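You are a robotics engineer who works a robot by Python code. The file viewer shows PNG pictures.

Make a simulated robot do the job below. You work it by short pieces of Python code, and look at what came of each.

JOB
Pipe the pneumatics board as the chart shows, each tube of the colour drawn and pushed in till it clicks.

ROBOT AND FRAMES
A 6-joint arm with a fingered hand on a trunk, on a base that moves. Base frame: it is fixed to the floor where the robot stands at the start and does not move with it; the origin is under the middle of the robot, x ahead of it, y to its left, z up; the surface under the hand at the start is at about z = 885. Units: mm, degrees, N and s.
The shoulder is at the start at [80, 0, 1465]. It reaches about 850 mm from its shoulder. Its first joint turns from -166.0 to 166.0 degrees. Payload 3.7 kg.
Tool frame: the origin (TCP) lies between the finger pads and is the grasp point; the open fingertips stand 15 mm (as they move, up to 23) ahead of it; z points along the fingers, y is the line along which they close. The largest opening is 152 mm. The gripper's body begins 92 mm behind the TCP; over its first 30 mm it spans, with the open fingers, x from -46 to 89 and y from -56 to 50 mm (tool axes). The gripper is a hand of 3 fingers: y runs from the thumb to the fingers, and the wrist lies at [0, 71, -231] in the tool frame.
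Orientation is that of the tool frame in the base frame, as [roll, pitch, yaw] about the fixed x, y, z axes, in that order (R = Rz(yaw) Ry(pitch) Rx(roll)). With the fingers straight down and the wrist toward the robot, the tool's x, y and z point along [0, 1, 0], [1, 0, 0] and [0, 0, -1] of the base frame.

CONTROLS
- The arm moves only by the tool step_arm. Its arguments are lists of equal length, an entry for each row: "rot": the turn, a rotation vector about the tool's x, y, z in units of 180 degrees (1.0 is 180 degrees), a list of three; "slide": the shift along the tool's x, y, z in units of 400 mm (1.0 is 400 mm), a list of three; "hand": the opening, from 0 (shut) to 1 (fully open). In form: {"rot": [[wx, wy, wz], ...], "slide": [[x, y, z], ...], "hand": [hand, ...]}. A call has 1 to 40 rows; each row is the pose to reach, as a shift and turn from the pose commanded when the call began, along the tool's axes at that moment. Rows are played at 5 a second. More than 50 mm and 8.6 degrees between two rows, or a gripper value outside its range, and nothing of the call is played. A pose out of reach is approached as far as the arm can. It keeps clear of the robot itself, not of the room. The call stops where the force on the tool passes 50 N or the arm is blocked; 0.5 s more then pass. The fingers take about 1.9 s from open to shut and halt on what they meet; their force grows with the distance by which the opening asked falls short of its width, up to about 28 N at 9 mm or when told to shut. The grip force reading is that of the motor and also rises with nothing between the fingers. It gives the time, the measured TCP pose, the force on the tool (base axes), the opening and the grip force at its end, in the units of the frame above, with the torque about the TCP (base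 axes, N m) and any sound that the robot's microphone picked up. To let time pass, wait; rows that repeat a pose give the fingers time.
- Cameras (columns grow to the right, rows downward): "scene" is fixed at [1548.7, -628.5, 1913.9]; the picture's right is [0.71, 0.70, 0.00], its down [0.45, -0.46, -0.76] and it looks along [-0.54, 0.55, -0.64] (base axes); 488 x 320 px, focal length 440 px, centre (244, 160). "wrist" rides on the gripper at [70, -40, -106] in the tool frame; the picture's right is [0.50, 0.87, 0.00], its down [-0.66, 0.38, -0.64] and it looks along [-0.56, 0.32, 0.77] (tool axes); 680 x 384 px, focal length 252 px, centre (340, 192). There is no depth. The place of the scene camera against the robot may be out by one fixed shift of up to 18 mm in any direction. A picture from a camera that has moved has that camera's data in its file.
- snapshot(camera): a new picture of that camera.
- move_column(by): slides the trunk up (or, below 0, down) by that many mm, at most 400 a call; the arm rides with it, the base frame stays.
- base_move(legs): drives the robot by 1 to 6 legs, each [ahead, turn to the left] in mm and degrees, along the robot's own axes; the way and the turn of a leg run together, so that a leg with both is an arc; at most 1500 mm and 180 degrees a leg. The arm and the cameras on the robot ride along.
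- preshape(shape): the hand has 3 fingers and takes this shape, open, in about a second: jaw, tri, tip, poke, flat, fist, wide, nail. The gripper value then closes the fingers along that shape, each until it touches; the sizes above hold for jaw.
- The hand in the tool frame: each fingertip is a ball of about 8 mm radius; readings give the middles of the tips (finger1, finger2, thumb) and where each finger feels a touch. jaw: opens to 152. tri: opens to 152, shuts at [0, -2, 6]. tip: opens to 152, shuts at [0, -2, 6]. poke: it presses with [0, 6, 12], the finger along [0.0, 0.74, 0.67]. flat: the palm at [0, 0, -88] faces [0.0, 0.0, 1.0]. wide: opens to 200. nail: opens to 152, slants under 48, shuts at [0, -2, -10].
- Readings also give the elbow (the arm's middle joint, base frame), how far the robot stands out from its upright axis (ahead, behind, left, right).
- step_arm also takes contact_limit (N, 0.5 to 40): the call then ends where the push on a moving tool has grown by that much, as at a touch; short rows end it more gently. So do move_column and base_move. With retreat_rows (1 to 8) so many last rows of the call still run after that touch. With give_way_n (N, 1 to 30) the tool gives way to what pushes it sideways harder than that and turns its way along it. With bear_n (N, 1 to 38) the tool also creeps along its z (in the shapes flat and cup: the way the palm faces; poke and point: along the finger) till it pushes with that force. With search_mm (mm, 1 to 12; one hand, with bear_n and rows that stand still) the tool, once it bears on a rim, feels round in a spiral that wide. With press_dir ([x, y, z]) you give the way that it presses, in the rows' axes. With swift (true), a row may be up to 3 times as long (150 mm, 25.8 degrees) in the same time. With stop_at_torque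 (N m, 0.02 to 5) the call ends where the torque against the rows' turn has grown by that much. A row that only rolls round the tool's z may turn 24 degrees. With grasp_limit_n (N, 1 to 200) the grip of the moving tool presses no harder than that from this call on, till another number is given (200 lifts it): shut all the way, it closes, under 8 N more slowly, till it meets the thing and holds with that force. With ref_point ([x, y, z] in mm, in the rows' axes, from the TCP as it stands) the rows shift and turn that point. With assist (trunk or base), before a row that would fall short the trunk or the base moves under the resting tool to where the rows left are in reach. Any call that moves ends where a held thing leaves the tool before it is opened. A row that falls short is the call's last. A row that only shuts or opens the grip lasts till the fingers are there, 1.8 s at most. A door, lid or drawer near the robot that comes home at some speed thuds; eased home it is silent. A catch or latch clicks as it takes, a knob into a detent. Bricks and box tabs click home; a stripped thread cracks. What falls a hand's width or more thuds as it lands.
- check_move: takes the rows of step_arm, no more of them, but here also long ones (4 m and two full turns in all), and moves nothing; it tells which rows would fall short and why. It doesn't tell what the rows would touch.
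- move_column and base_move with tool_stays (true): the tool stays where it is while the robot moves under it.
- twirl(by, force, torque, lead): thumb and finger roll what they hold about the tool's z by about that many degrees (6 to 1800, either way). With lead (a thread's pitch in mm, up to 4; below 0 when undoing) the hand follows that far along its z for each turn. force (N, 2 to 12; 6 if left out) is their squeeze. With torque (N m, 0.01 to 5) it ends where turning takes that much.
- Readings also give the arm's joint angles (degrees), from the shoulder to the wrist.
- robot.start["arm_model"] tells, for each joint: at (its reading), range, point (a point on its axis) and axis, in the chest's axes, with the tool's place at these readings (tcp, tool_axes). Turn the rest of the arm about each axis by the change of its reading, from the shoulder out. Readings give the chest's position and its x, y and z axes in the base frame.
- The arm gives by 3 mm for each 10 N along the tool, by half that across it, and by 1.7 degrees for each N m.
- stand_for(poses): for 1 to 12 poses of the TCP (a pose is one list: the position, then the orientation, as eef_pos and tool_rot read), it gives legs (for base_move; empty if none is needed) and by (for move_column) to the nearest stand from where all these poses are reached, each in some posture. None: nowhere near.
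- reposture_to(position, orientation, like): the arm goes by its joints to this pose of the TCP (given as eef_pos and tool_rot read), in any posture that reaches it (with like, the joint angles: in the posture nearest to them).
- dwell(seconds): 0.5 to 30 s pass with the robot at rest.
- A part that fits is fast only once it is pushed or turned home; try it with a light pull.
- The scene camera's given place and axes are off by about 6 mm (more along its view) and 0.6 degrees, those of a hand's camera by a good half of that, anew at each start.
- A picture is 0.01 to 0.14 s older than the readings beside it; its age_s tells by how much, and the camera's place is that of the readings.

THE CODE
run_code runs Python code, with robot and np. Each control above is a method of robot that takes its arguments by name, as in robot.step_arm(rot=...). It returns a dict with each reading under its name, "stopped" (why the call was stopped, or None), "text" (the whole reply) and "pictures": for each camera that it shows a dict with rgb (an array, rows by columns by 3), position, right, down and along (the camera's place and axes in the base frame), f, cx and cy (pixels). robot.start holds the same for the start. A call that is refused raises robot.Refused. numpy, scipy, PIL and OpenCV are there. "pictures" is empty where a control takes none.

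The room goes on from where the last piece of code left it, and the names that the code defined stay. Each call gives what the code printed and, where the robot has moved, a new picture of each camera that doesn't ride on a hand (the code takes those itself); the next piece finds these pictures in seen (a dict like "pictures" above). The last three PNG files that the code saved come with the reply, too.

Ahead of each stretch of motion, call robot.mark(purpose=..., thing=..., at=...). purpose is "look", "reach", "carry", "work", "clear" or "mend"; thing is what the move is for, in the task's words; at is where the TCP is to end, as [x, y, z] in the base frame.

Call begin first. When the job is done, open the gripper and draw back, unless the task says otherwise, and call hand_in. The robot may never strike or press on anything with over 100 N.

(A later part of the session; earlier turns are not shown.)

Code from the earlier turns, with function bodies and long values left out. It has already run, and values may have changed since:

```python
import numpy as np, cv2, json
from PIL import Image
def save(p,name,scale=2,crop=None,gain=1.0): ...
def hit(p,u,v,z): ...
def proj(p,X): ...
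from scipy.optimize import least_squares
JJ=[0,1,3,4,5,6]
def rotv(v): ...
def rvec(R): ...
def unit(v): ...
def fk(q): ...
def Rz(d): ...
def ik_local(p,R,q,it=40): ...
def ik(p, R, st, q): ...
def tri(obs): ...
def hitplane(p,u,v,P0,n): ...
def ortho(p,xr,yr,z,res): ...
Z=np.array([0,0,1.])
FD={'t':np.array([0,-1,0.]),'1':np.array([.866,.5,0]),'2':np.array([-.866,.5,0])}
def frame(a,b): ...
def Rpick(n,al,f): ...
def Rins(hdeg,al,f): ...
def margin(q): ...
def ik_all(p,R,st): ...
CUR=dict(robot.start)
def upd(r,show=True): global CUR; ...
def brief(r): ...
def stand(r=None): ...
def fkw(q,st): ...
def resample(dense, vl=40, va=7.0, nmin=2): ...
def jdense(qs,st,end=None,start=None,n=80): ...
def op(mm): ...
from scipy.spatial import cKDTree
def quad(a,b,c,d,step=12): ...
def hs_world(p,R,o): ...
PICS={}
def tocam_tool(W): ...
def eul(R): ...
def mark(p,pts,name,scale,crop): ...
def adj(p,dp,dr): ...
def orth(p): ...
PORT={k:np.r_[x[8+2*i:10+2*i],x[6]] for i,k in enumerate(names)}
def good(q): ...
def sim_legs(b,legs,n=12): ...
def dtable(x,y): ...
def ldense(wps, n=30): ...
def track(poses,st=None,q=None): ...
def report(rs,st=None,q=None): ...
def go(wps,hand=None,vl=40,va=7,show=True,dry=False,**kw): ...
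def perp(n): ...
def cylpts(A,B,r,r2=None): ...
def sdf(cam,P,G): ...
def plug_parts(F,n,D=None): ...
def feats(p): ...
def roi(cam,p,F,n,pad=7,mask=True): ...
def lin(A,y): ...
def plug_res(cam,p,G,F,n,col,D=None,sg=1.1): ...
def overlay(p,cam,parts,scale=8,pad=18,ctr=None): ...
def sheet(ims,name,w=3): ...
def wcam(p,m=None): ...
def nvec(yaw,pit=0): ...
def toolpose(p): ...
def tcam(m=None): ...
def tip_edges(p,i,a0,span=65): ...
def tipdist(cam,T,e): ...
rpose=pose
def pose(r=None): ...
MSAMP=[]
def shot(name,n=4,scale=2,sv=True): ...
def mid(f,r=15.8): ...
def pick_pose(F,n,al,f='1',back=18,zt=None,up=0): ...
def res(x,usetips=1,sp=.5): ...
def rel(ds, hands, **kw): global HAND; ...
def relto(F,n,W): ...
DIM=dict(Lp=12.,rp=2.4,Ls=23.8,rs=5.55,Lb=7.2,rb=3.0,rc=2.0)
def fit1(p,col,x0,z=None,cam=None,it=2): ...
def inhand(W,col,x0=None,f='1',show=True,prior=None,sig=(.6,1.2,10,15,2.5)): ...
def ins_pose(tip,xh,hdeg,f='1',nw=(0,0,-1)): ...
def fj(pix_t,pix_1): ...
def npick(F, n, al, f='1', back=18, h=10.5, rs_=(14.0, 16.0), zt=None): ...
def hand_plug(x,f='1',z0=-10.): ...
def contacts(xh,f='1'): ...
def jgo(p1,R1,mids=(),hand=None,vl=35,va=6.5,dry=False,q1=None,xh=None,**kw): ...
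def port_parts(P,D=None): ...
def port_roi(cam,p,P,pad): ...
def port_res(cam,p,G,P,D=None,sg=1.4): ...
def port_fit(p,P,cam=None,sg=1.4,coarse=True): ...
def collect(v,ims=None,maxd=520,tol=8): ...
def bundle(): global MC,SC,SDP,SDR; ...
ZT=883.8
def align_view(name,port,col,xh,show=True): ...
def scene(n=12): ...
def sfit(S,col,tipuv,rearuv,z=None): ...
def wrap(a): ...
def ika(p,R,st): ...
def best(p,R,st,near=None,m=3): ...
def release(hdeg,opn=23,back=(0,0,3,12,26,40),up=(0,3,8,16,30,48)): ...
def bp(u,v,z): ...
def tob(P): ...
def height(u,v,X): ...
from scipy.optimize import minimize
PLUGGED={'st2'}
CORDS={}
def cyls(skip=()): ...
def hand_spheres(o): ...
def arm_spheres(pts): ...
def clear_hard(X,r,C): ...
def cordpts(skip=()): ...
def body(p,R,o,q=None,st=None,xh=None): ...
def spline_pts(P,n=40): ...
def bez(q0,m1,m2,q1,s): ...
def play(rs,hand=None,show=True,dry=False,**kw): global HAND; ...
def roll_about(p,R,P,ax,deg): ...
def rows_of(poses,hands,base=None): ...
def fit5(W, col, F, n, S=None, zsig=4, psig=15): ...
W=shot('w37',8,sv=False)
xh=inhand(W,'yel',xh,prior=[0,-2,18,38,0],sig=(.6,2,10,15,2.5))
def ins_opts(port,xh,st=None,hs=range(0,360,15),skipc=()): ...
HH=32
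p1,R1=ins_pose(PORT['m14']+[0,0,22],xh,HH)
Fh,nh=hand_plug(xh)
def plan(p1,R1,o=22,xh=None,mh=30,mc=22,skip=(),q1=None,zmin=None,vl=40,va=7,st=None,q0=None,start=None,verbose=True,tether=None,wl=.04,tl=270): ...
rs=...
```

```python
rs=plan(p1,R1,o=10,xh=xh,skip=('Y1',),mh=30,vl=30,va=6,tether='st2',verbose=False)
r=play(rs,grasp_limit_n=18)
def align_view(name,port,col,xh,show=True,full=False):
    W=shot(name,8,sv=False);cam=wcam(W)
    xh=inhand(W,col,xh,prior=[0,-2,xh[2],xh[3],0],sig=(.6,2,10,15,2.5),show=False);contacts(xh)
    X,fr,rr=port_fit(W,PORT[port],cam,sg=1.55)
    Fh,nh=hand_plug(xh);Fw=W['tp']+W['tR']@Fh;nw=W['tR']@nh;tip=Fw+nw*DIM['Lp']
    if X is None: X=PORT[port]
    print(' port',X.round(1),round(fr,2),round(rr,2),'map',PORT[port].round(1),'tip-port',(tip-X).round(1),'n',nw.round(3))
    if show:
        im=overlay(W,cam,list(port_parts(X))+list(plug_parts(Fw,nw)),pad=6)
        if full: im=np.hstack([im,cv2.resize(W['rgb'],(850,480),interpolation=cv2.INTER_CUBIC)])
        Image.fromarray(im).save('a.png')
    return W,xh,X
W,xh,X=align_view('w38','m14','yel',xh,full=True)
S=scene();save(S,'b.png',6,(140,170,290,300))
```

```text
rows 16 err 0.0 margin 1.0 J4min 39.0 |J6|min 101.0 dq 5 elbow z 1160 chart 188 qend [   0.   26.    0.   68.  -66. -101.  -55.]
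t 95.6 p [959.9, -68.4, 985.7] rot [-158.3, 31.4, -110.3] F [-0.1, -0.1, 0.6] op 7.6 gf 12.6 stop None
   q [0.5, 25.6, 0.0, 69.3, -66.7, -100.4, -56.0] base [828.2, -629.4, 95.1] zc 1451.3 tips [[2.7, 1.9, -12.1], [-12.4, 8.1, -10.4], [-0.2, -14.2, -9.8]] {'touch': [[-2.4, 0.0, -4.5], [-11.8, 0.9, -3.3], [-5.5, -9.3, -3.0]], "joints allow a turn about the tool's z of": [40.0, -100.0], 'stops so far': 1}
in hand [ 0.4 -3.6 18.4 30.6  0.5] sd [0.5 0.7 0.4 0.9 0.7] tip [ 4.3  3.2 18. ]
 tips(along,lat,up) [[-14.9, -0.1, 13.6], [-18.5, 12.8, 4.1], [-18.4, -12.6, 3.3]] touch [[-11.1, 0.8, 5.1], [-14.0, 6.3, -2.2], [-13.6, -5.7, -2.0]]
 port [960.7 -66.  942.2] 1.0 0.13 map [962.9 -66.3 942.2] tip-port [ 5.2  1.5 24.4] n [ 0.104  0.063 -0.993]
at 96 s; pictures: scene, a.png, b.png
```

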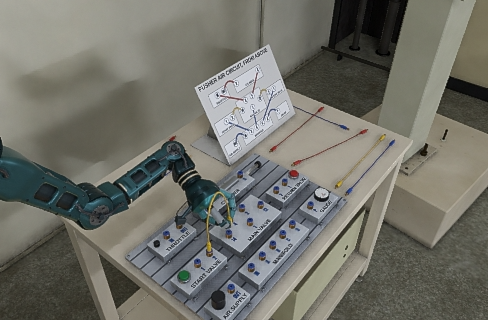

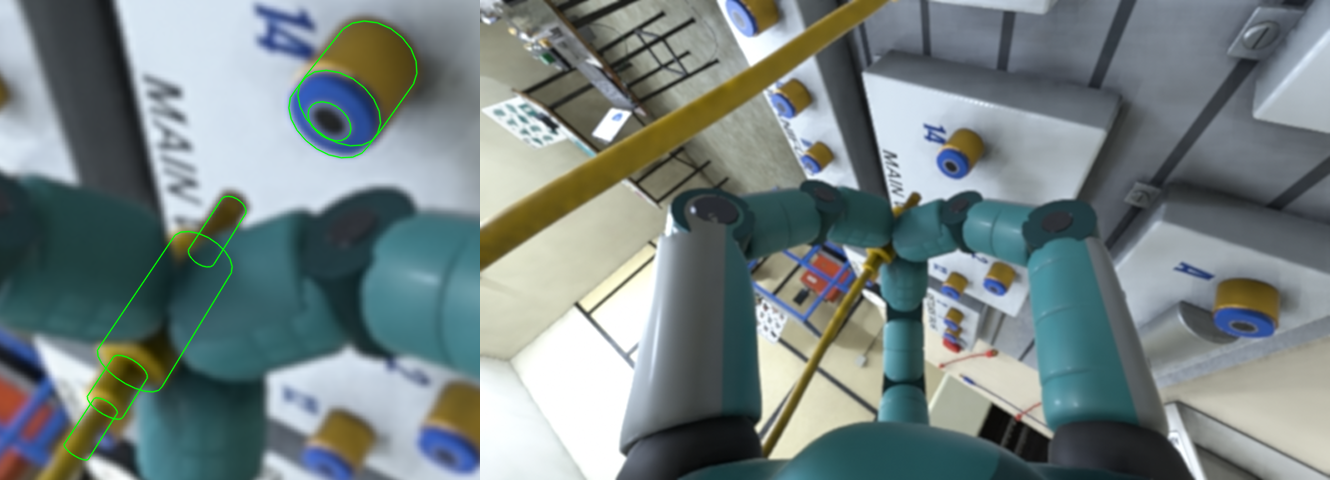

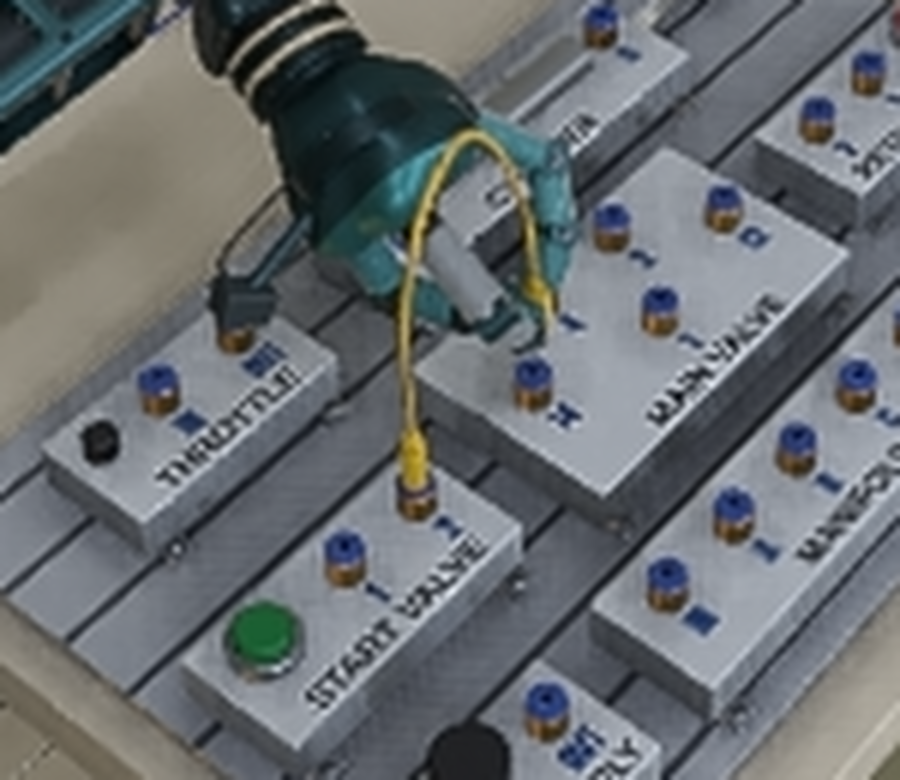

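```python
p1,R1=ins_pose(X+[0,0,6],xh,HH)
r=go([(p1,R1)],vl=12,va=4)
W,xh,X=align_view('w39','m14','yel',xh)
```

```text
rows 4 err 0.0 margin 15.0 J4min 65.0 |J6|min 100.0 dq 2 elbow z 1160 chart 294 qend [   2.   28.    0.   65.  -61. -100.  -58.]
t 96.9 p [957.5, -67.3, 966.1] rot [-162.7, 25.7, -112.9] F [0.2, -0.1, -0.2] op 8.0 gf 12.5 stop None
   q [2.3, 28.0, 0.0, 65.2, -61.0, -100.4, -58.2] base [828.2, -629.4, 95.1] zc 1451.3 tips [[3.9, 2.5, -11.0], [-12.4, 8.1, -10.4], [-0.2, -14.2, -9.8]] {'touch': [[-0.8, -0.1, -3.7], [-11.5, 0.9, -2.3], [-4.8, -8.7, -3.2]], "joints allow a turn about the tool's z of": [40.0, -100.0], 'stops so far': 1}
in hand [ 0.3 -4.1 18.7 29.3  3. ] sd [0.5 0.7 0.4 0.8 0.6] tip [ 2.9  3.8 18.8]
 tips(along,lat,up) [[-13.9, -0.3, 14.7], [-18.3, 12.9, 4.6], [-19.3, -12.5, 3.8]] touch [[-10.2, -0.4, 6.5], [-12.9, 6.0, -1.8], [-13.8, -5.7, -0.5]]
 port [961.3 -67.9 942.2] 0.92 0.31 map [962.9 -66.3 942.2] tip-port [0.3 3.  4.3] n [-0.001  0.044 -0.999]
at 97 s; pictures: scene, a.png
```

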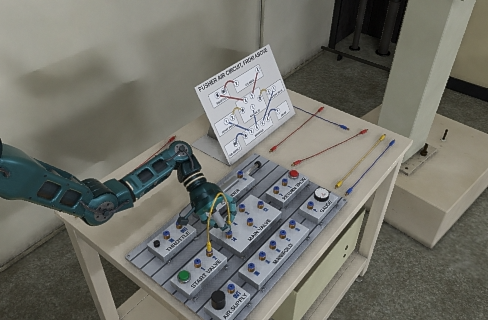

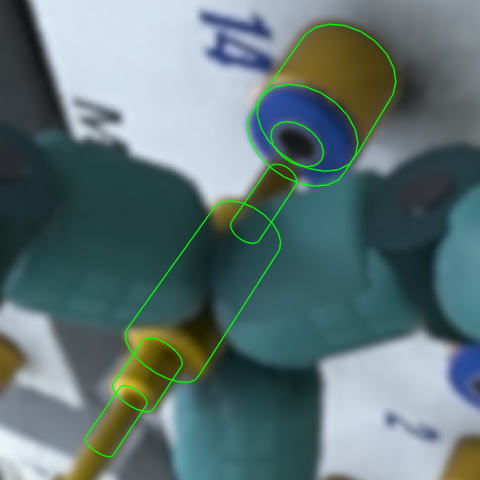

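```python
def port_fit3(W,P,zsig=1.0):
    cam=wcam(W);X,fr,rr=port_fit(W,P,cam,sg=1.55);G,_=port_roi(cam,W,X,3)
    Fh,nh=hand_plug(XH);cm=np.min([sdf(tcam(),Q,G+.5) for Q in plug_parts(Fh,nh)],0);G=G[cm>3.5]
    so=least_squares(lambda y:np.r_[port_res(cam,W,G,y,sg=1.55)/.35,(y[2]-P[2])/zsig],X)
    return so.x,np.sqrt(np.diag(np.linalg.inv(so.jac.T@so.jac)))
XH=np.array([0.4,-3.6,18.4,30.6,0.5])
for v in ('w38','w39'):
    W=PICS[v];Fh,nh=hand_plug(XH);tip=W['tp']+W['tR']@(Fh+12*nh)
    for zs in (.01,1,10): X3,sd=port_fit3(W,PORT['m14'],zs);print(v,zs,X3.round(1),sd.round(1),'tip-port',(tip-X3).round(1))
    print('cam-derived',W['tp'].round(1),'eef',W['r']['eef_pos'])
print('commanded',p1)
A=np.array(MSAMP);print(A.mean(0).round(2),A.std(0).round(2),len(A))
for v in ('w27','w28','w32'):
    XH=np.array([.3,-.9,19,41.2,.3]);print(v,port_fit3(PICS[v],PORT['st2' if v!='w32' else 'aOUT'],10))
XH=np.array([0.4,-3.6,18.4,30.6,0.5])
```

```text
w38 0.01 [960.7 -66.  942.2] [0.1 0.1 0. ] tip-port [ 5.1  1.5 24.3]
w38 1 [961.3 -64.4 940.6] [0.2 0.6 0.6] tip-port [ 4.5 -0.1 25.9]
w38 10 [961.6 -63.5 939.7] [0.3 0.8 0.8] tip-port [ 4.2 -1.  26.8]
cam-derived [960.4 -68.5 984. ] eef [959.9, -68.4, 985.7]
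w39 0.01 [961.3 -67.7 942.2] [0.1 0.1 0. ] tip-port [-0.1  1.1  4.5]
w39 1 [961.7 -66.9 941.3] [0.3 0.7 0.7] tip-port [-0.5  0.3  5.4]
w39 10 [962.  -66.1 940.5] [0.4 0.9 0.9] tip-port [-0.8 -0.5  6.1]
cam-derived [957.6 -69.4 964.9] eef [957.5, -67.3, 966.1]
commanded [957.09320985 -68.83642276 966.36732974]
[-0.04  0.16 -0.18 -0.01  0.07 -0.03] [1.02 0.85 1.08 0.09 0.08 0.08] 33
w27 (array([ 970.49126218, -149.11190766,  942.16204765]), array([0.57619666, 0.38101749, 0.64515459]))
w28 (array([ 971.80483043, -149.55768697,  942.75575955]), array([0.74823756, 0.43943249, 0.62566949]))
w32 (array([1093.86750379, -185.6463351 ,  943.60723652]), array([0.05556117, 0.24965788, 0.30280656]))
at 97 s; pictures: none, as the robot has not moved
```

```python
def feel_and_push(d,port,maxf=22):
    # d: tip minus port (world)
    robot.mark(purpose='work',thing='tube end into port '+port,at=(pose()[0]-[d[0],d[1],d[2]+12]).tolist())
    z0=(pose()[0][2]+rpose(CUR)[0][2])/2
    zs=np.arange(2.5,d[2]+11,2.)
    r=rel([[-d[0],-d[1],-z] for z in zs],[0]*len(zs),contact_limit=5,grasp_limit_n=20)
    z1=(pose()[0][2]+rpose(CUR)[0][2])/2;depth=z0-z1-d[2];print('  depth',round(depth,1))
    if depth<2.8 and not r.get('heard'): print('  NOT IN');return False
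    if r.get('heard') is None or 'snap' not in str(r.get('heard')):
        tot=12-depth+7.;zs=list(np.arange(2,tot,2.))+[tot]
        r=rel([[0,0,-z] for z in zs],[0]*len(zs),contact_limit=maxf)
    z2=(pose()[0][2]+rpose(CUR)[0][2])/2;print('  depth',round(z0-z2-d[2],1),'heard',r.get('heard'))
    return 'snap' in str(r.get('heard'))
def pull():
    f=max(CUR['ft_force'][2],0);u=f*.42+3.8 if not CUR['stopped'] else 3.8+f*.3
    r=rel([[0,0,z] for z in (u*.5,u,u,u)],[0]*4);print('  pull',r['mean force']);return r
ok=feel_and_push(np.array([-.5,.3,5.4]),'m14');print(ok)
if ok: pull()
W=shot('w40',4,sv=False);save(W,'a.png',5,(290,120,420,240),1.6)
```

```text
t 99.2 p [957.4, -68.6, 955.7] rot [-162.5, 26.1, -112.9] F [-0.7, 0.7, -0.4] op 8.0 gf 20.0 stop stopped in row 7: the force on the tool changed by as much as was asked; the commanded pose now lies on the row's line, as far along as the tool got
   q [2.3, 28.1, 0.0, 62.6, -60.7, -99.0, -55.5] base [828.2, -629.4, 95.1] zc 1451.2 tips [[3.2, 1.7, -12.0], [-12.4, 8.1, -10.4], [-0.2, -14.2, -9.8]] {'touch': [[-2.4, -0.5, -4.6], [-11.8, 1.2, -2.8], [-4.5, -8.9, -3.0]], "joints allow a turn about the tool's z of": [50.0, -100.0], 'stops so far': 1, 'stopped in row 7': "the force on the tool changed by as much as was asked; the commanded pose now lies on the row's line, as far along as the tool got"}
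  depth 5.0
t 101.3 p [957.5, -67.9, 946.7] rot [-162.7, 26.2, -113.0] F [0.3, -2.5, 9.4] op 8.5 gf 20.7 stop None
   q [2.2, 28.7, 0.0, 59.2, -60.3, -97.8, -53.0] base [828.2, -629.4, 95.1] zc 1450.3 tips [[2.2, 0.8, -14.5], [-12.4, 8.1, -10.4], [-0.2, -14.2, -9.8]] {'touch': [[-3.4, -1.7, -8.0], [-10.8, 1.8, -3.0], [-5.2, -9.2, -3.7]], "joints allow a turn about the tool's z of": [240.0, -100.0], 'heard': 'snap', 'stops so far': 1}
  depth 13.5 heard snap
True
t 102.6 p [957.1, -68.3, 947.2] rot [-162.8, 25.5, -113.0] F [-1.2, -1.1, -4.9] op 7.2 gf 19.9 stop None
   q [2.3, 28.4, 0.0, 60.4, -60.1, -98.3, -54.2] base [828.2, -629.4, 95.1] zc 1451.2 tips [[4.6, 2.0, -11.1], [-12.4, 8.1, -10.4], [-0.2, -14.2, -9.8]] {'mean force': [-0.5, -0.91, -4.35], 'touch': [[-1.4, -1.2, -3.8], [-11.4, 1.0, -3.3], [-5.1, -9.2, -3.0]], "joints allow a turn about the tool's z of": [240.0, -100.0], 'stops so far': 1}
  pull [-0.5, -0.91, -4.35]
at 103 s; pictures: scene, a.png
```

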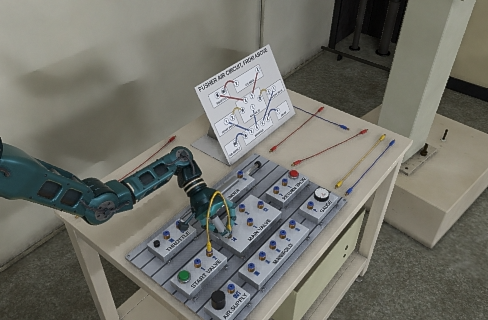

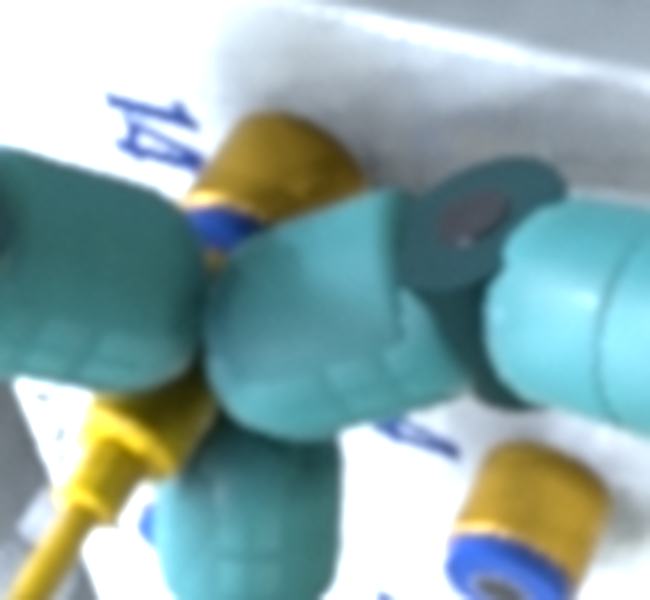

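```python
r=release(HH,back=(0,0,5,18,38,60,75),up=(0,3,8,15,25,38,48))
PLUGGED|={'m14'}
def arch(a,b,n=40):
    A,B=PORT[a]+[0,0,31],PORT[b]+[0,0,31];s=np.linalg.norm(B-A);t=np.linspace(0,1,n)[:,None]
    def cv(H): return A*(1-t)**3+3*(A+Z*H-(B-A)*.04)*t*(1-t)**2+3*(B+Z*H+(B-A)*.04)*t*t*(1-t)+B*t**3
    Hs=np.linspace(20,220,60);L=[np.linalg.norm(np.diff(cv(H),axis=0),axis=1).sum() for H in Hs]
    return cv(np.interp(299,L,Hs))
CORDS['Y1']=arch('st2','m14');print(CORDS['Y1'][:,2].max())
S=scene();mark(S,proj(S,CORDS['Y1'][::3]),'b.png',5,(70,120,290,300))
FF='1'
def hand_plug(x,f=None,z0=-10.):
    d=FD[FF];e=np.cross(Z,d);al,yw=np.radians(x[3:5])
    n0=np.cos(al)*Z+np.sin(al)*d;u=-np.sin(al)*Z+np.cos(al)*d;n=n0*np.cos(yw)+e*np.sin(yw)
    return -7*d+z0*Z+e*x[0]+u*x[1]+n*x[2],n
_inh=inhand;_con=contacts
def inhand(W,col,x0=None,**kw): return _inh(W,col,x0,f=FF,**kw)
def contacts(xh): return _con(xh,FF)
def pick_opts(F,n,fs='1t',als=(56,),zcs=range(1100,1481,40),st=None,ups=(0,16),skip=()):
    st=st or stand();KD=cKDTree(cordpts(skip))
    for f in fs:
      for al in als:
        p_,R_=npick(F,n,al,f,rs_=(14,14),back=19)
        for zc in zcs:
            s_=st[:3]+(zc,);Q=[best(p_+[0,0,u],R_,s_) for u in ups]
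            if any(q is None for q in Q): continue
            X,r_=body(p_,R_,22,Q[0],s_);c=clear_hard(X,r_,cyls())
            print(f,al,zc,Q[0].round().astype(int).tolist(),'fing',c[:27].min().round(),'body',c[27:33].min().round(),'arm',c[33:].min().round(),'cord',(KD.query(X)[0]-r_).min().round())
FR=np.array([448.3,137.8,889.3]);nR=nvec(104)
pick_opts(FR,nR)
x=sfit(S,'red',(97.3,193.7),(107.5,187.5));print(x);pick_opts(np.r_[x[:2],889.3],nvec(x[2]))
```

```text
t 104.6 p [894.0, -108.5, 994.7] rot [-162.8, 25.8, -113.0] F [0.0, 0.1, -0.1] op 22.6 gf 0.0 stop None
   q [-6.6, 21.9, 0.0, 81.7, -63.7, -113.0, -63.2] base [828.2, -629.4, 95.1] zc 1451.3 tips [[17.2, 10.2, -10.0], [-17.5, 9.8, -9.3], [-0.2, -20.2, -10.3]] {"joints allow a turn about the tool's z of": [0.0, -110.0], 'stops so far': 1}
1107.693833375308
t 56 1100 [-28, 70, 0, 34, -34, -35, -146] fing -1.0 body 56.0 arm 73.0 cord 288.0
t 56 1140 [-28, 69, 0, 27, -41, -29, -137] fing -1.0 body 56.0 arm 109.0 cord 290.0
[ 488.73608055 -186.29124326 -174.37520492]
t 56 1100 [-15, 36, 0, 109, 69, -95, 147] fing -1.0 body 56.0 arm -59.0 cord 233.0
t 56 1140 [-15, 32, 0, 107, 69, -93, 140] fing -1.0 body 56.0 arm -38.0 cord 232.0
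t 56 1180 [-15, 27, 0, 104, 69, -90, 134] fing -1.0 body 56.0 arm -18.0 cord 232.0
t 56 1220 [-15, 24, 0, 100, 69, -88, 127] fing -1.0 body 56.0 arm 10.0 cord 232.0
t 56 1260 [-15, 21, 0, 95, 69, -85, 120] fing -1.0 body 56.0 arm 41.0 cord 232.0
t 56 1300 [-15, 20, 0, 89, 70, -82, 112] fing -1.0 body 56.0 arm 74.0 cord 232.0
t 56 1340 [-15, 19, 0, 82, 71, -79, 104] fing -1.0 body 56.0 arm 103.0 cord 232.0
t 56 1380 [-15, 19, 0, 73, 73, -77, 96] fing -1.0 body 56.0 arm 118.0 cord 232.0
t 56 1420 [-15, 21, 0, 61, 76, -74, 86] fing -1.0 body 56.0 arm 129.0 cord 233.0
t 56 1460 [-15, 24, 0, 46, 79, -72, 74] fing -1.0 body 56.0 arm 139.0 cord 234.0
at 105 s; pictures: scene, b.png
```

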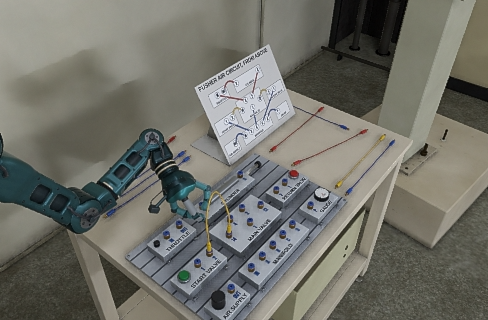

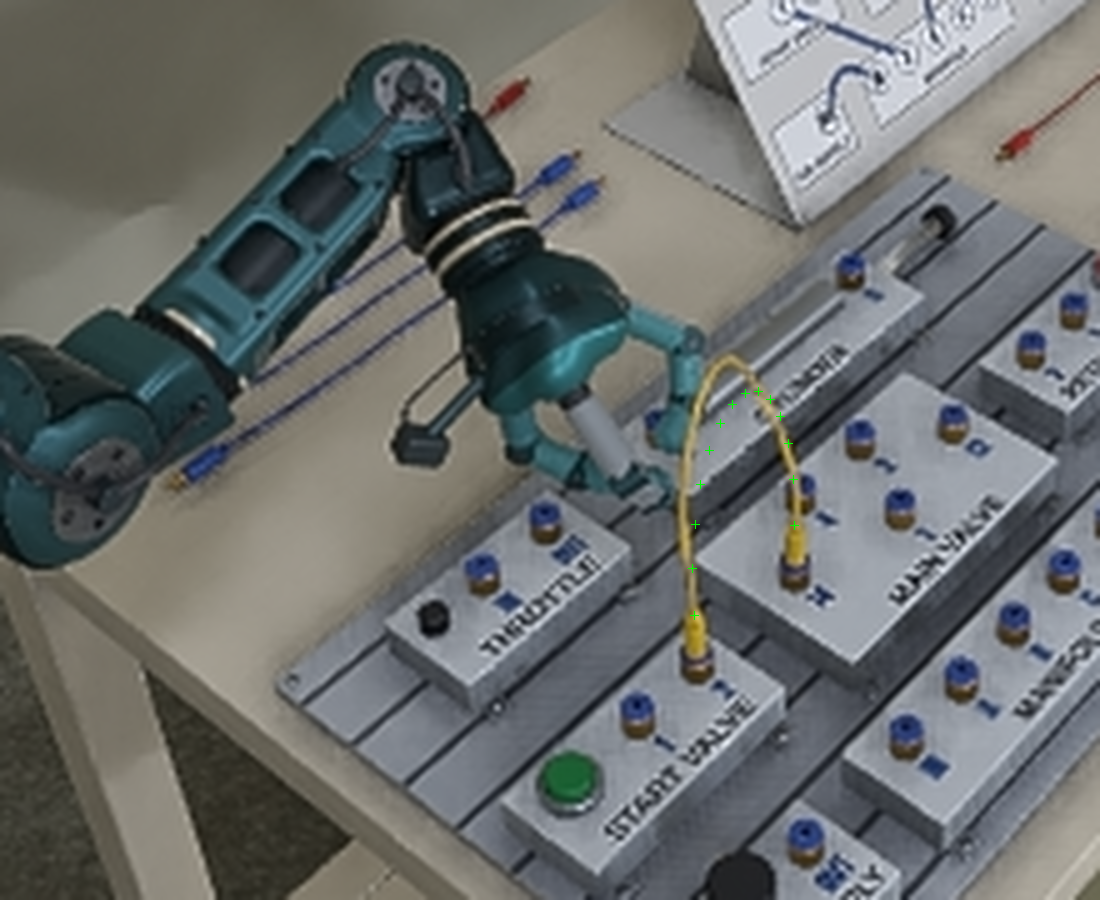

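```python
CORDS['Y1']=arch('st2','m14');CORDS['Y1']+=np.outer(np.clip((CORDS['Y1'][:,2]-973)/135,0,1)**1.5,[-14,0,6])
FF='t';F=FR;n=nR
pg,Rg=npick(F,n,56,FF,rs_=(14,14),back=19)
ZC=1135;dz=stand()[3]-ZC
q1=best(pg+[0,0,24],Rg,stand()[:3]+(ZC,));print(q1)
rs=plan(pg+[0,0,24+dz],Rg,q1=q1,mh=45,mc=30);report(rs)
print(robot.check_move(**rows_of(rs[:40],[op(22)]*len(rs[:40])))['text'])
```

```text
[ -28.09236398   69.36415896    0.           32.1581034   -35.01100803
  -33.43772708 -144.22616903]
cost 12.6 q1 [ -28.   69.    0.   32.  -35.  -33. -144.] rows 21
 p [[894, -109, 996], [839, -59, 1012], [782, -16, 1033], [724, 20, 1060], [667, 52, 1090], [611, 79, 1122], [556, 101, 1157], [502, 118, 1193], [450, 130, 1230]]
 hard [40, 60, 74, 101, 135, 121, 102, 79, 47, 58, 85, 107] cord [29, 56, 87, 129, 161, 203, 252, 303, 321, 339, 357, 374] tether 0
rows 21 err 0.0 margin 3.0 J4min 32.0 |J6|min 33.0 dq 6 elbow z 1151 chart 44 qend [ -28.   69.    0.   32.  -35.  -33. -144.]
every row is in reach
fingertips at the last pose, as now bent (base frame): [[469.0, 122.0, 1234.0], [436.0, 114.0, 1234.0], [447.0, 142.0, 1251.0]]
at 105 s; pictures: scene
```

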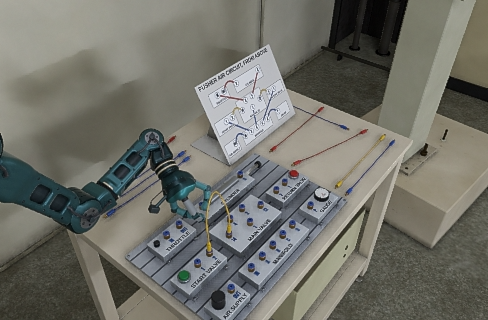

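```python
robot.mark(purpose='reach',thing='red tube',at=pg.tolist())
r=play(rs,op(22))
r=upd(robot.move_column(by=-float(pose()[0][2]-pg[2]-20)))
def look_plug(name,col,F,n,full=False):
    W=shot(name,8,sv=False);x=fit1(W,col,[F[0],F[1],np.degrees(np.arctan2(n[1],n[0]))]);print(' plug',x.round(1))
    F=np.r_[x[:2],ZT+5.5];n=nvec(x[2]);relto(F,n,W);im=overlay(W,wcam(W),plug_parts(F,n))
    if full: im=np.hstack([im,cv2.resize(W['rgb'],(850,480),interpolation=cv2.INTER_CUBIC)])
    Image.fromarray(im).save('a.png');return W,F,n
W,F,n=look_plug('w41','red',F,n,True)
```

```text
rows 21 err 0.0 margin 3.0 J4min 32.0 |J6|min 33.0 dq 6 elbow z 1151 chart 44 qend [ -28.   69.    0.   32.  -35.  -33. -144.]
t 109.1 p [449.6, 131.6, 1232.1] rot [-146.1, 0.0, 14.0] F [-0.4, -0.3, 0.1] op 22.1 gf 0.1 stop None
   q [-28.1, 69.6, 0.0, 32.2, -34.3, -33.7, -144.9] base [828.2, -629.4, 95.1] zc 1451.3 tips [[17.2, 10.2, -10.0], [-17.5, 9.8, -9.3], [0.0, -18.8, -9.8]] {"joints allow a turn about the tool's z of": [10.0, -10.0], 'stops so far': 1}
t 113.3 p [449.7, 131.5, 912.0] rot [-146.1, 0.2, 14.0] F [0.6, -0.5, 0.2] op 22.1 gf 0.1 stop None
   q [-28.1, 69.7, 0.0, 32.5, -34.0, -34.0, -145.2] base [828.2, -629.4, 95.1] zc 1127.4 tips [[17.2, 10.2, -10.0], [-17.5, 9.8, -9.3], [0.0, -18.8, -9.8]] {'stops so far': 1}
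 plug [449.2 138.4 104.2]
tips (along,left,up) [[-21.3, -17.0, 24.8], [-20.4, 17.7, 24.6], [3.0, 0.1, 40.9]]
at 113 s; pictures: scene, a.png
```

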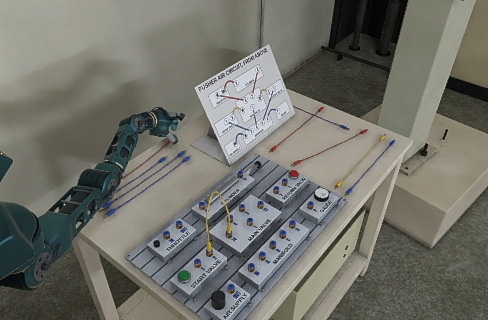

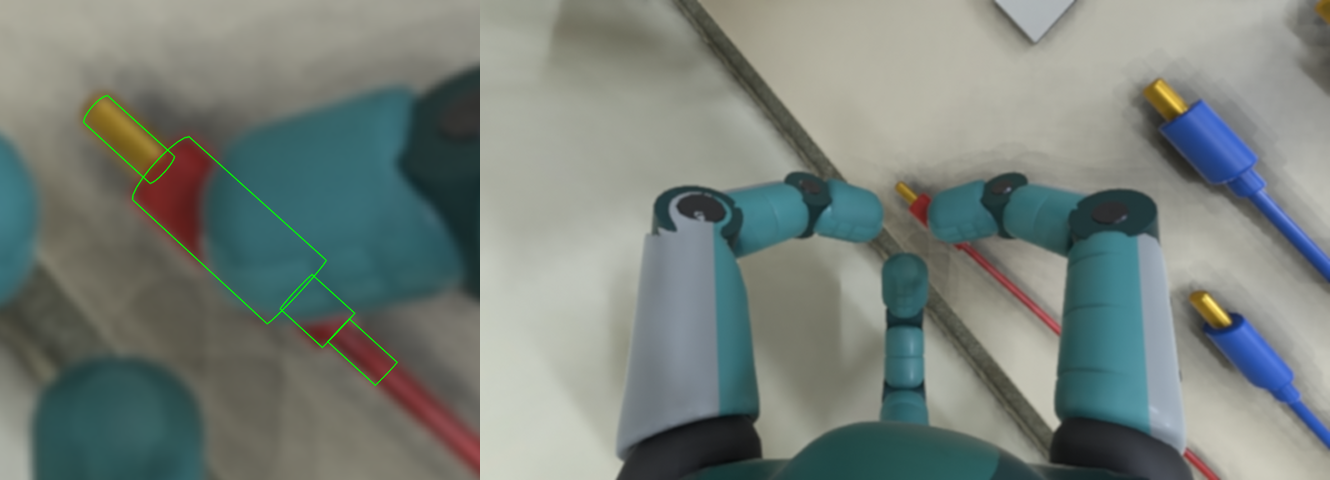

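```python
def grab(F,n,al,col,name,back=18.5,z0=12,lift=(3,7,13,20,26),lim=14):
    p1,R1=npick(F,n,al,FF,rs_=(14,14),back=back,h=10.5)
    zs=[z for z in (12,7,4,2,0,-2,-4,-6) if z<=z0]
    r=play([(p1+[0,0,z],R1) for z in zs],contact_limit=5,show=False)
    W=shot(name+'a',2,sv=False);relto(F,n,W);print(' ',r['stopped'] and r['stopped'][:18],r['ft_force'])
    assert r['stopped'],'no touch'
    r=rel([[0,0,-2],[0,0,-3.8],[0,0,-3.8],[0,0,-3.8]],[op(22),0,0,0],grasp_limit_n=6)
    W=shot(name+'b',2,sv=False);relto(F,n,W)
    r=rel([[0,0,z] for z in lift],[0]*len(lift),grasp_limit_n=lim)
    W=shot(name+'c',8,sv=False);xh=inhand(W,col,prior=[0,-3,18.5,al-10,0],sig=(.6,2,10,15,2.5));contacts(xh)
    return xh
xh=grab(F,n,56,'red','g2')
```

```text
rows 8 err 0.0 margin 26.0 J4min 28.0 |J6|min 30.0 dq 1 elbow z 1039 chart 86 qend [ -28.   69.    0.   28.  -39.  -30. -140.]
tips (along,left,up) [[-21.0, -17.0, 4.8], [-21.4, 16.5, 4.8], [3.2, 0.2, 20.9]]
touch [[-32.8, -35.8, -5.3], [-32.5, 35.3, -5.6], None]
  stopped in row 7:  [-1.3, 0.5, 2.7]
t 116.6 p [450.2, 131.5, 893.0] rot [-145.6, 0.0, 14.1] F [1.0, -0.2, 5.3] op 8.3 gf 5.4 stop None
   q [-28.1, 69.1, 0.0, 29.2, -38.1, -30.4, -140.6] base [828.2, -629.4, 95.1] zc 1128.2 tips [[12.8, 7.5, -9.2], [-12.6, 7.3, -9.0], [0.7, -10.0, -10.6]] {'mean force': [-0.49, -0.47, 5.83], 'touch': [[5.5, 9.6, -1.7], [-5.2, 9.6, -2.8], [0.3, -3.8, -2.9]], "joints allow a turn about the tool's z of": [0.0, -10.0], 'stops so far': 1}
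tips (along,left,up) [[-18.2, -11.8, 5.5], [-17.9, 13.6, 5.5], [-4.5, 0.2, 16.6]]
touch [[-15.7, -4.5, -1.8], [-16.3, 6.2, -0.9], [-5.3, 0.6, 6.7]]
t 118.1 p [451.0, 130.6, 914.3] rot [-145.7, -0.1, 14.0] F [0.4, -0.1, 0.4] op 6.5 gf 14.0 stop None
   q [-28.1, 69.5, 0.0, 33.3, -34.0, -34.3, -145.6] base [828.2, -629.4, 95.1] zc 1127.0 tips [[12.8, 7.5, -9.2], [-12.2, 6.1, -8.9], [-0.1, -4.7, -14.6]] {'touch': [[5.0, 9.7, -2.1], [-5.3, 7.6, -1.9], [0.1, 1.9, -7.9]], "joints allow a turn about the tool's z of": [10.0, -10.0], 'stops so far': 1}
in hand [ 0.1 -4.7 18.8 54.  -1.1] sd [0.4 0.6 0.2 1.3 0.8] tip [ -0.4 -15.1  11.9]
 tips(along,lat,up) [[-19.0, 12.6, 3.8], [-17.2, -12.3, 4.4], [-12.0, -0.1, 15.3]] touch [[-16.4, 4.9, -3.3], [-14.4, -5.4, -2.2], [-13.4, 0.1, 6.0]]
at 118 s; pictures: scene, a.png
```

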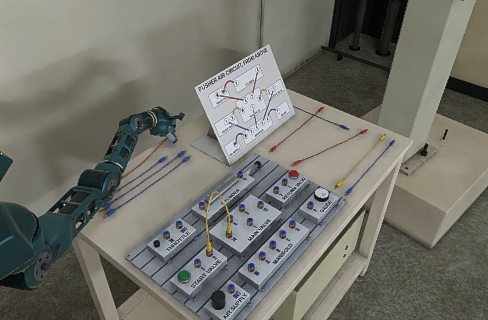

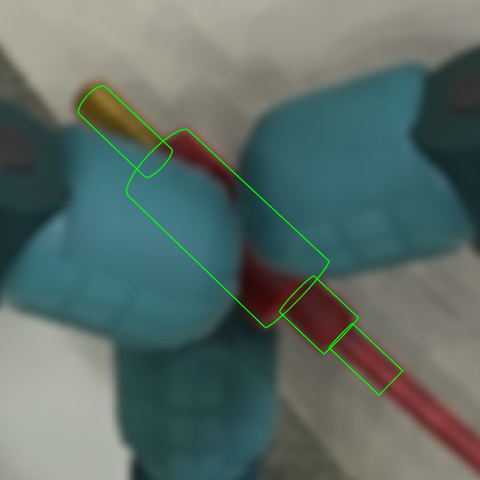

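```python
robot.mark(purpose='carry',thing='red tube',at=(PORT['m4']+[0,0,6]).tolist())
r=rel([[0,-1,6],[0,-4,16],[0,-8,28],[1,-12,38]],[0]*4,grasp_limit_n=8)
W=shot('w42',6,sv=False);xh=inhand(W,'red',xh,prior=[0,-3,18.5,48,0],sig=(.6,2,10,15,2.5),show=False);contacts(xh)
r=upd(robot.move_column(by=230))
W=shot('w43',6,sv=False);xh=inhand(W,'red',xh,prior=[0,-3,18.5,48,0],sig=(.6,2,10,15,2.5));contacts(xh)
ins_opts('m4',xh,hs=range(120,260,12))
```

```text
t 119.4 p [452.8, 119.4, 952.0] rot [-146.0, 0.0, 14.2] F [0.8, -1.2, -0.5] op 6.9 gf 8.1 stop None
   q [-28.6, 67.9, 0.0, 45.2, -27.9, -43.4, -153.5] base [828.2, -629.4, 95.1] zc 1127.0 tips [[12.8, 7.5, -9.2], [-12.2, 6.1, -8.9], [0.5, -6.9, -13.6]] {'touch': [[4.9, 8.6, -2.7], [-4.5, 7.8, -3.1], [0.5, -0.6, -6.0]], "joints allow a turn about the tool's z of": [30.0, -10.0], 'stops so far': 1}
in hand [ 0.  -4.3 19.6 51.1  0.5] sd [0.4 0.6 0.2 1.3 0.9] tip [  0.3 -14.8  13.2]
 tips(along,lat,up) [[-19.3, 12.8, 3.4], [-18.3, -12.2, 4.0], [-11.0, 0.4, 15.9]] touch [[-16.2, 4.8, -2.4], [-15.9, -4.6, -1.5], [-11.1, 0.4, 6.0]]
t 123.1 p [452.2, 118.4, 1180.9] rot [-146.0, -0.1, 14.1] F [-0.1, -0.6, 0.2] op 6.6 gf 8.3 stop None
   q [-28.6, 67.8, 0.0, 45.6, -27.9, -43.6, -153.6] base [828.2, -629.4, 95.1] zc 1357.3 tips [[11.8, 6.9, -9.5], [-12.2, 6.1, -8.9], [0.5, -6.9, -13.6]] {'touch': [[4.9, 9.5, -2.7], [-4.0, 7.7, -2.9], [0.0, -0.9, -6.5]], 'stops so far': 1}
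in hand [ 0.4 -4.  19.4 51.3  0.4] sd [0.4 0.6 0.2 1.2 0.8] tip [  0.6 -15.   12.7]
 tips(along,lat,up) [[-18.9, 11.4, 3.7], [-18.1, -12.6, 3.7], [-10.8, 0.0, 15.5]] touch [[-16.8, 4.5, -3.3], [-15.6, -4.4, -2.0], [-11.1, -0.5, 6.2]]
156 [31, 43, 0, 58, 12, -101, -90] hard -3.0 5 open -2.0 other -3.0 cord 1.0
168 [30, 51, 0, 42, 11, -95, -103] hard -3.0 5 open -2.0 other -3.0 cord -5.0
at 123 s; pictures: scene, a.png
```

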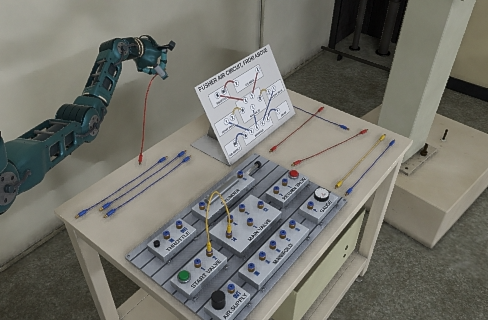

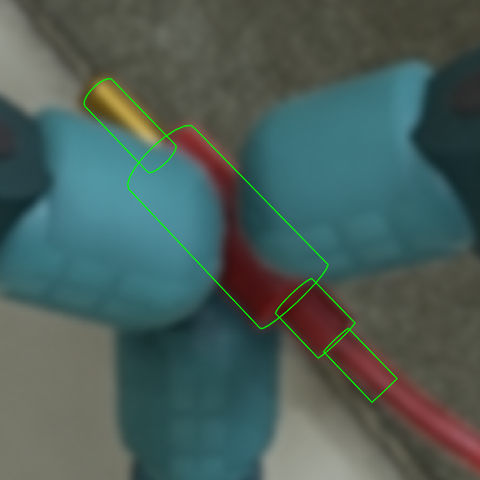

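```python
for zc in (1357,1420,1470):
    print(zc);ins_opts('thIN',xh,st=stand()[:3]+(zc,),hs=range(110,200,15))
```

```text
1357
1420
1470
110 [21, -10, 0, 112, 6, -93, -36] hard -6.0 2 open -5.0 other -6.0 cord 78.0
125 [27, -6, 0, 108, 9, -96, -56] hard -2.0 4 open -2.0 other -2.0 cord 73.0
140 [30, -1, 0, 103, 11, -98, -73] hard -2.0 4 open -2.0 other -2.0 cord 70.0
155 [31, 5, 0, 96, 12, -100, -89] hard -2.0 3 open -2.0 other -2.0 cord 48.0
170 [30, 11, 0, 88, 11, -101, -103] hard -2.0 3 open -2.0 other -2.0 cord 25.0
185 [28, 17, 0, 79, 10, -101, -117] hard -2.0 3 open -2.0 other -2.0 cord 2.0
at 123 s; pictures: none, as the robot has not moved
```

```python
r=upd(robot.move_column(by=113))
HH=142
p1,R1=ins_pose([775,-105,1110],xh,HH);print(best(p1,R1,stand()),[q.round() for q in ika(p1,R1,stand())])
for z in (1060,1085,1110):
    for nw in ((0,0,-1),(-.15,.2,-1),(-.3,.4,-1)):
        p1,R1=ins_pose([775,-105,z],xh,HH,nw=nw);print(z,nw,[q.round() for q in ika(p1,R1,stand()) if q[5]<0])
```

```text
t 125.4 p [451.3, 118.8, 1293.0] rot [-146.0, -0.2, 14.1] F [0.1, 0.0, -0.4] op 6.6 gf 7.8 stop None
   q [-28.6, 67.8, 0.0, 45.3, -28.0, -43.5, -153.5] base [828.2, -629.4, 95.1] zc 1469.7 tips [[11.8, 6.9, -9.5], [-12.2, 6.1, -8.9], [0.5, -6.9, -13.6]] {'touch': [[5.5, 8.9, -2.3], [-4.7, 7.7, -3.3], [0.2, -0.6, -6.7]], 'stops so far': 1}
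None [array([  15.,   22.,    0.,  114., -167.,  129.,  127.]), array([  15.,   22.,    0.,  114.,   13., -129.,  -53.])]
1060 (0, 0, -1) [array([  15.,   17.,    0.,  109.,   11., -120.,  -56.])]
1060 (-0.15, 0.2, -1) [array([  21.,   10.,    0.,  111.,   22., -105.,  -60.])]
1060 (-0.3, 0.4, -1) [array([ 26.,   5.,   0., 107.,  33., -92., -69.])]
1085 (0, 0, -1) [array([  15.,   19.,    0.,  112.,   12., -125.,  -55.])]
1085 (-0.15, 0.2, -1) [array([  21.,   11.,    0.,  114.,   23., -110.,  -58.])]
1085 (-0.3, 0.4, -1) [array([ 26.,   6.,   0., 112.,  33., -97., -66.])]
1110 (0, 0, -1) [array([  15.,   22.,    0.,  114.,   13., -129.,  -53.])]
1110 (-0.15, 0.2, -1) [array([  21.,   14.,    0.,  117.,   24., -115.,  -56.])]
1110 (-0.3, 0.4, -1) [array([  26.,    7.,    0.,  115.,   34., -101.,  -63.])]
at 125 s; pictures: scene
```

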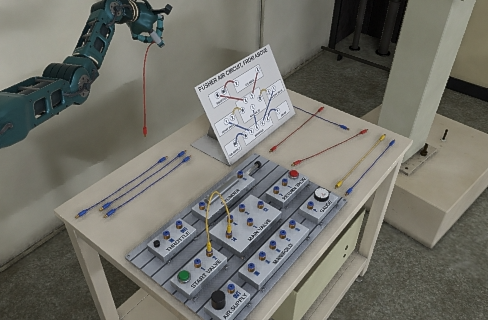

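```python
S=scene();W=shot('w44',6,sv=False);xh=inhand(W,'red',xh,prior=[0,-3,18.5,48,0],sig=(.6,2,10,15,2.5),show=False)
ROD=dict(Lg=110.,mp=120.)
def hang(root,t0,hd=None,N=30,L=299.,par=None):
    # planar hanging rod; t0 leaving direction; returns points incl. the tail plug's tip
    par=par or ROD;ds=L/N;hz=np.array([t0[0],t0[1],0.])
    if hd is not None and np.linalg.norm(hz)<.5: hz=hz+np.array(hd)*(.5-np.linalg.norm(hz))*2
    hz=unit(hz);th0=np.arctan2(t0[2],t0@hz);ln=np.r_[np.full(N,ds),43.]
    wt=np.r_[ds*(L-(np.arange(N)+.5)*ds+par['mp']),20*par['mp']];k=par['Lg']**3/ds
    def E(th):
        d=np.diff(np.r_[th0,th]);g=k*d-np.r_[k*d[1:],0]+wt*np.cos(th);return (.5*k*(d@d)+wt@np.sin(th))/1e4,g/1e4
    th=minimize(E,np.linspace(th0,-np.pi/2,N+1),jac=True,method='L-BFGS-B').x
    return root+np.r_[[[0,0,0]],np.cumsum(ln[:,None]*(np.outer(np.cos(th),hz)+np.outer(np.sin(th),Z)),0)]
def tail(p,R,xh,par=None):
    Fh,nh=hand_plug(xh);return hang(p+R@(Fh-31*nh),-R@nh,-R@FD[FF],par=par)
ft=feats(S)['red'];vv,uu=np.nonzero(ft[46:140,135:165]>.17);obs=np.c_[uu+135.5,vv+46.5]
def res(y):
    C=spline_pts(tail(W['tp'],W['tR'],xh,dict(Lg=y[0],mp=y[1])),200);uv=proj(S,C);return np.r_[cKDTree(uv).query(obs)[0],(y[1]-150)/100]
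so=least_squares(res,[110,120],diff_step=.02);print(so.x,np.sqrt(np.mean(so.fun**2)));ROD=dict(Lg=so.x[0],mp=so.x[1])
C=tail(W['tp'],W['tR'],xh);print(C[-1].round());mark(S,proj(S,C[::3]).tolist()+[proj(S,C[-1])],'a.png',6,(115,20,190,145))
C=hang(np.array([0,0,0.]),Z,[1,0,0]);print('from upright plug: apex',C[:,2].max().round(),'tail',C[-1].round())
```

```text
in hand [ 0.5 -4.1 19.5 50.8 -0.4] sd [0.4 0.6 0.2 1.3 0.8] tip [  0.2 -14.9  13.1]
[81.26727423 35.46974617] 0.8725094561175978
[475.  35. 976.]
from upright plug: apex 18.0 tail [  98.    0. -264.]
at 129 s; pictures: a.png
```

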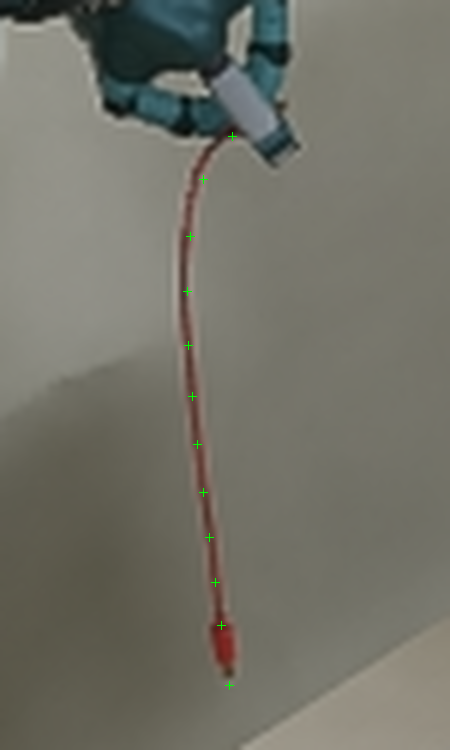

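```python
def pose_for_tail(T,xh,hdeg,tilt):
    h=Rz(hdeg)@[1,0,0];nw=np.sin(np.radians(tilt))*h-np.cos(np.radians(tilt))*Z
    p,R=ins_pose([0,0,0],xh,hdeg,nw=nw) if tilt>=0 else ins_pose([0,0,0],xh,hdeg,nw=nw)
    return p+np.array(T)-tail(p,R,xh)[-1],R
for tilt in (-50,-30,-15,0,15):
  for h in (140,165,190,215):
    pA,RA=pose_for_tail([668,8,900],xh,h,tilt);print(tilt,h,pA.round(),[q.round().tolist() for q in ika(pA,RA,stand()) if q[5]<0])
```

```text
-50 140 [ 745.  -56. 1185.] [[-8.0, 58.0, 0.0, 62.0, -41.0, -146.0, -66.0]]
-50 165 [ 765.  -18. 1185.] [[-7.0, 60.0, 0.0, 56.0, -45.0, -128.0, -87.0]]
-50 190 [ 766.   26. 1185.] [[-7.0, 64.0, 0.0, 48.0, -42.0, -109.0, -103.0]]
-50 215 [ 750.   66. 1185.] [[-7.0, 68.0, 0.0, 38.0, -36.0, -90.0, -117.0]]
-30 140 [ 746.  -57. 1167.] [[-2.0, 46.0, 0.0, 86.0, -22.0, -145.0, -59.0]]
-30 165 [ 767.  -18. 1167.] [[1.0, 53.0, 0.0, 71.0, -23.0, -128.0, -84.0]]
-30 190 [ 768.   26. 1167.] [[1.0, 64.0, 0.0, 46.0, -20.0, -107.0, -102.0]]
-30 215 [ 751.   67. 1167.] []
-15 140 [ 735.  -49. 1131.] [[2.0, 36.0, 0.0, 94.0, -4.0, -134.0, -49.0]]
-15 165 [ 753.  -15. 1131.] [[6.0, 46.0, 0.0, 74.0, -5.0, -121.0, -78.0]]
-15 190 [ 755.   23. 1131.] [[6.0, 64.0, 0.0, 34.0, -4.0, -98.0, -101.0]]
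-15 215 [ 740.   58. 1131.] []
0 140 [ 710.  -28. 1101.] [[4.0, 29.0, 0.0, 94.0, 9.0, -116.0, -44.0]]
0 165 [ 722.   -7. 1101.] [[8.0, 42.0, 0.0, 70.0, 11.0, -109.0, -74.0]]
0 190 [ 723.   17. 1101.] []
0 215 [ 714.   40. 1101.] []
15 140 [ 655.   18. 1092.] [[2.0, 29.0, 0.0, 82.0, 19.0, -93.0, -42.0]]
15 165 [ 652.   12. 1092.] [[6.0, 41.0, 0.0, 59.0, 25.0, -94.0, -72.0]]
15 190 [ 652.    5. 1092.] []
15 215 [ 654.   -2. 1092.] []
at 129 s; pictures: none, as the robot has not moved
```

```python
pA,RA=pose_for_tail([670,6,902],xh,183,-15)
rs=plan(pA,RA,o=8,xh=xh,mh=40,mc=25,vl=25,va=5.5,zmin=lambda s:1300-160*s**1.5)
print([tail(p,R,xh)[-1].round().astype(int).tolist() for p,R in rs[::3]])
r=play(rs,grasp_limit_n=10)
S=scene();C=tail(*pose(),xh);print(C[-1].round());mark(S,proj(S,C[::3]).tolist()+[proj(S,C[-1])],'b.png',5,(130,90,290,240))
W=shot('w45',6,sv=False);xh=inhand(W,'red',xh,prior=[0,-3,18.5,48,0],sig=(.6,2,10,15,2.5),show=False);contacts(xh)
```

```text
cost 6.4 q1 [   7.   57.    0.   51.   -4. -108.  -95.] rows 24
 p [[452, 118, 1292], [486, 120, 1301], [523, 116, 1298], [560, 107, 1286], [598, 94, 1267], [637, 77, 1242], [676, 58, 1212], [717, 36, 1176], [758, 10, 1133]]
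 hard [163, 161, 152, 140, 129, 124, 126, 138, 154, 168, 189, 175] cord [381, 375, 366, 354, 341, 326, 309, 289, 244, 200, 156, 113] tether 0
[[480, 35, 980], [510, 29, 992], [540, 17, 992], [569, 2, 984], [595, -13, 971], [619, -27, 952], [631, -22, 938], [657, -1, 915]]
rows 24 err 0.0 margin 7.0 J4min 46.0 |J6|min 45.0 dq 4 elbow z 1313 chart 138 qend [   7.   57.    0.   51.   -4. -108.  -95.]
t 134.1 p [756.4, 12.6, 1135.2] rot [144.3, -0.4, -87.1] F [-0.2, 0.1, 0.3] op 6.9 gf 9.5 stop None
   q [6.4, 57.8, 0.0, 49.6, -4.5, -107.5, -95.7] base [828.2, -629.4, 95.1] zc 1469.7 tips [[11.8, 6.9, -9.5], [-12.2, 6.1, -8.9], [0.5, -6.9, -13.6]] {'touch': [[4.4, 9.2, -2.4], [-5.3, 7.5, -3.3], [0.3, -1.4, -5.6]], "joints allow a turn about the tool's z of": [20.0, -80.0], 'stops so far': 1}
[670.   8. 902.]
in hand [-0.2 -3.7 19.5 49.5 -1.7] sd [0.4 0.7 0.2 1.3 0.8] tip [ -1.1 -14.5  13.3]
 tips(along,lat,up) [[-19.5, 12.0, 3.4], [-17.8, -11.9, 3.5], [-11.3, 0.9, 15.5]] touch [[-16.4, 4.7, -3.5], [-15.4, -5.0, -1.7], [-10.3, 0.8, 5.9]]
at 134 s; pictures: scene, b.png
```

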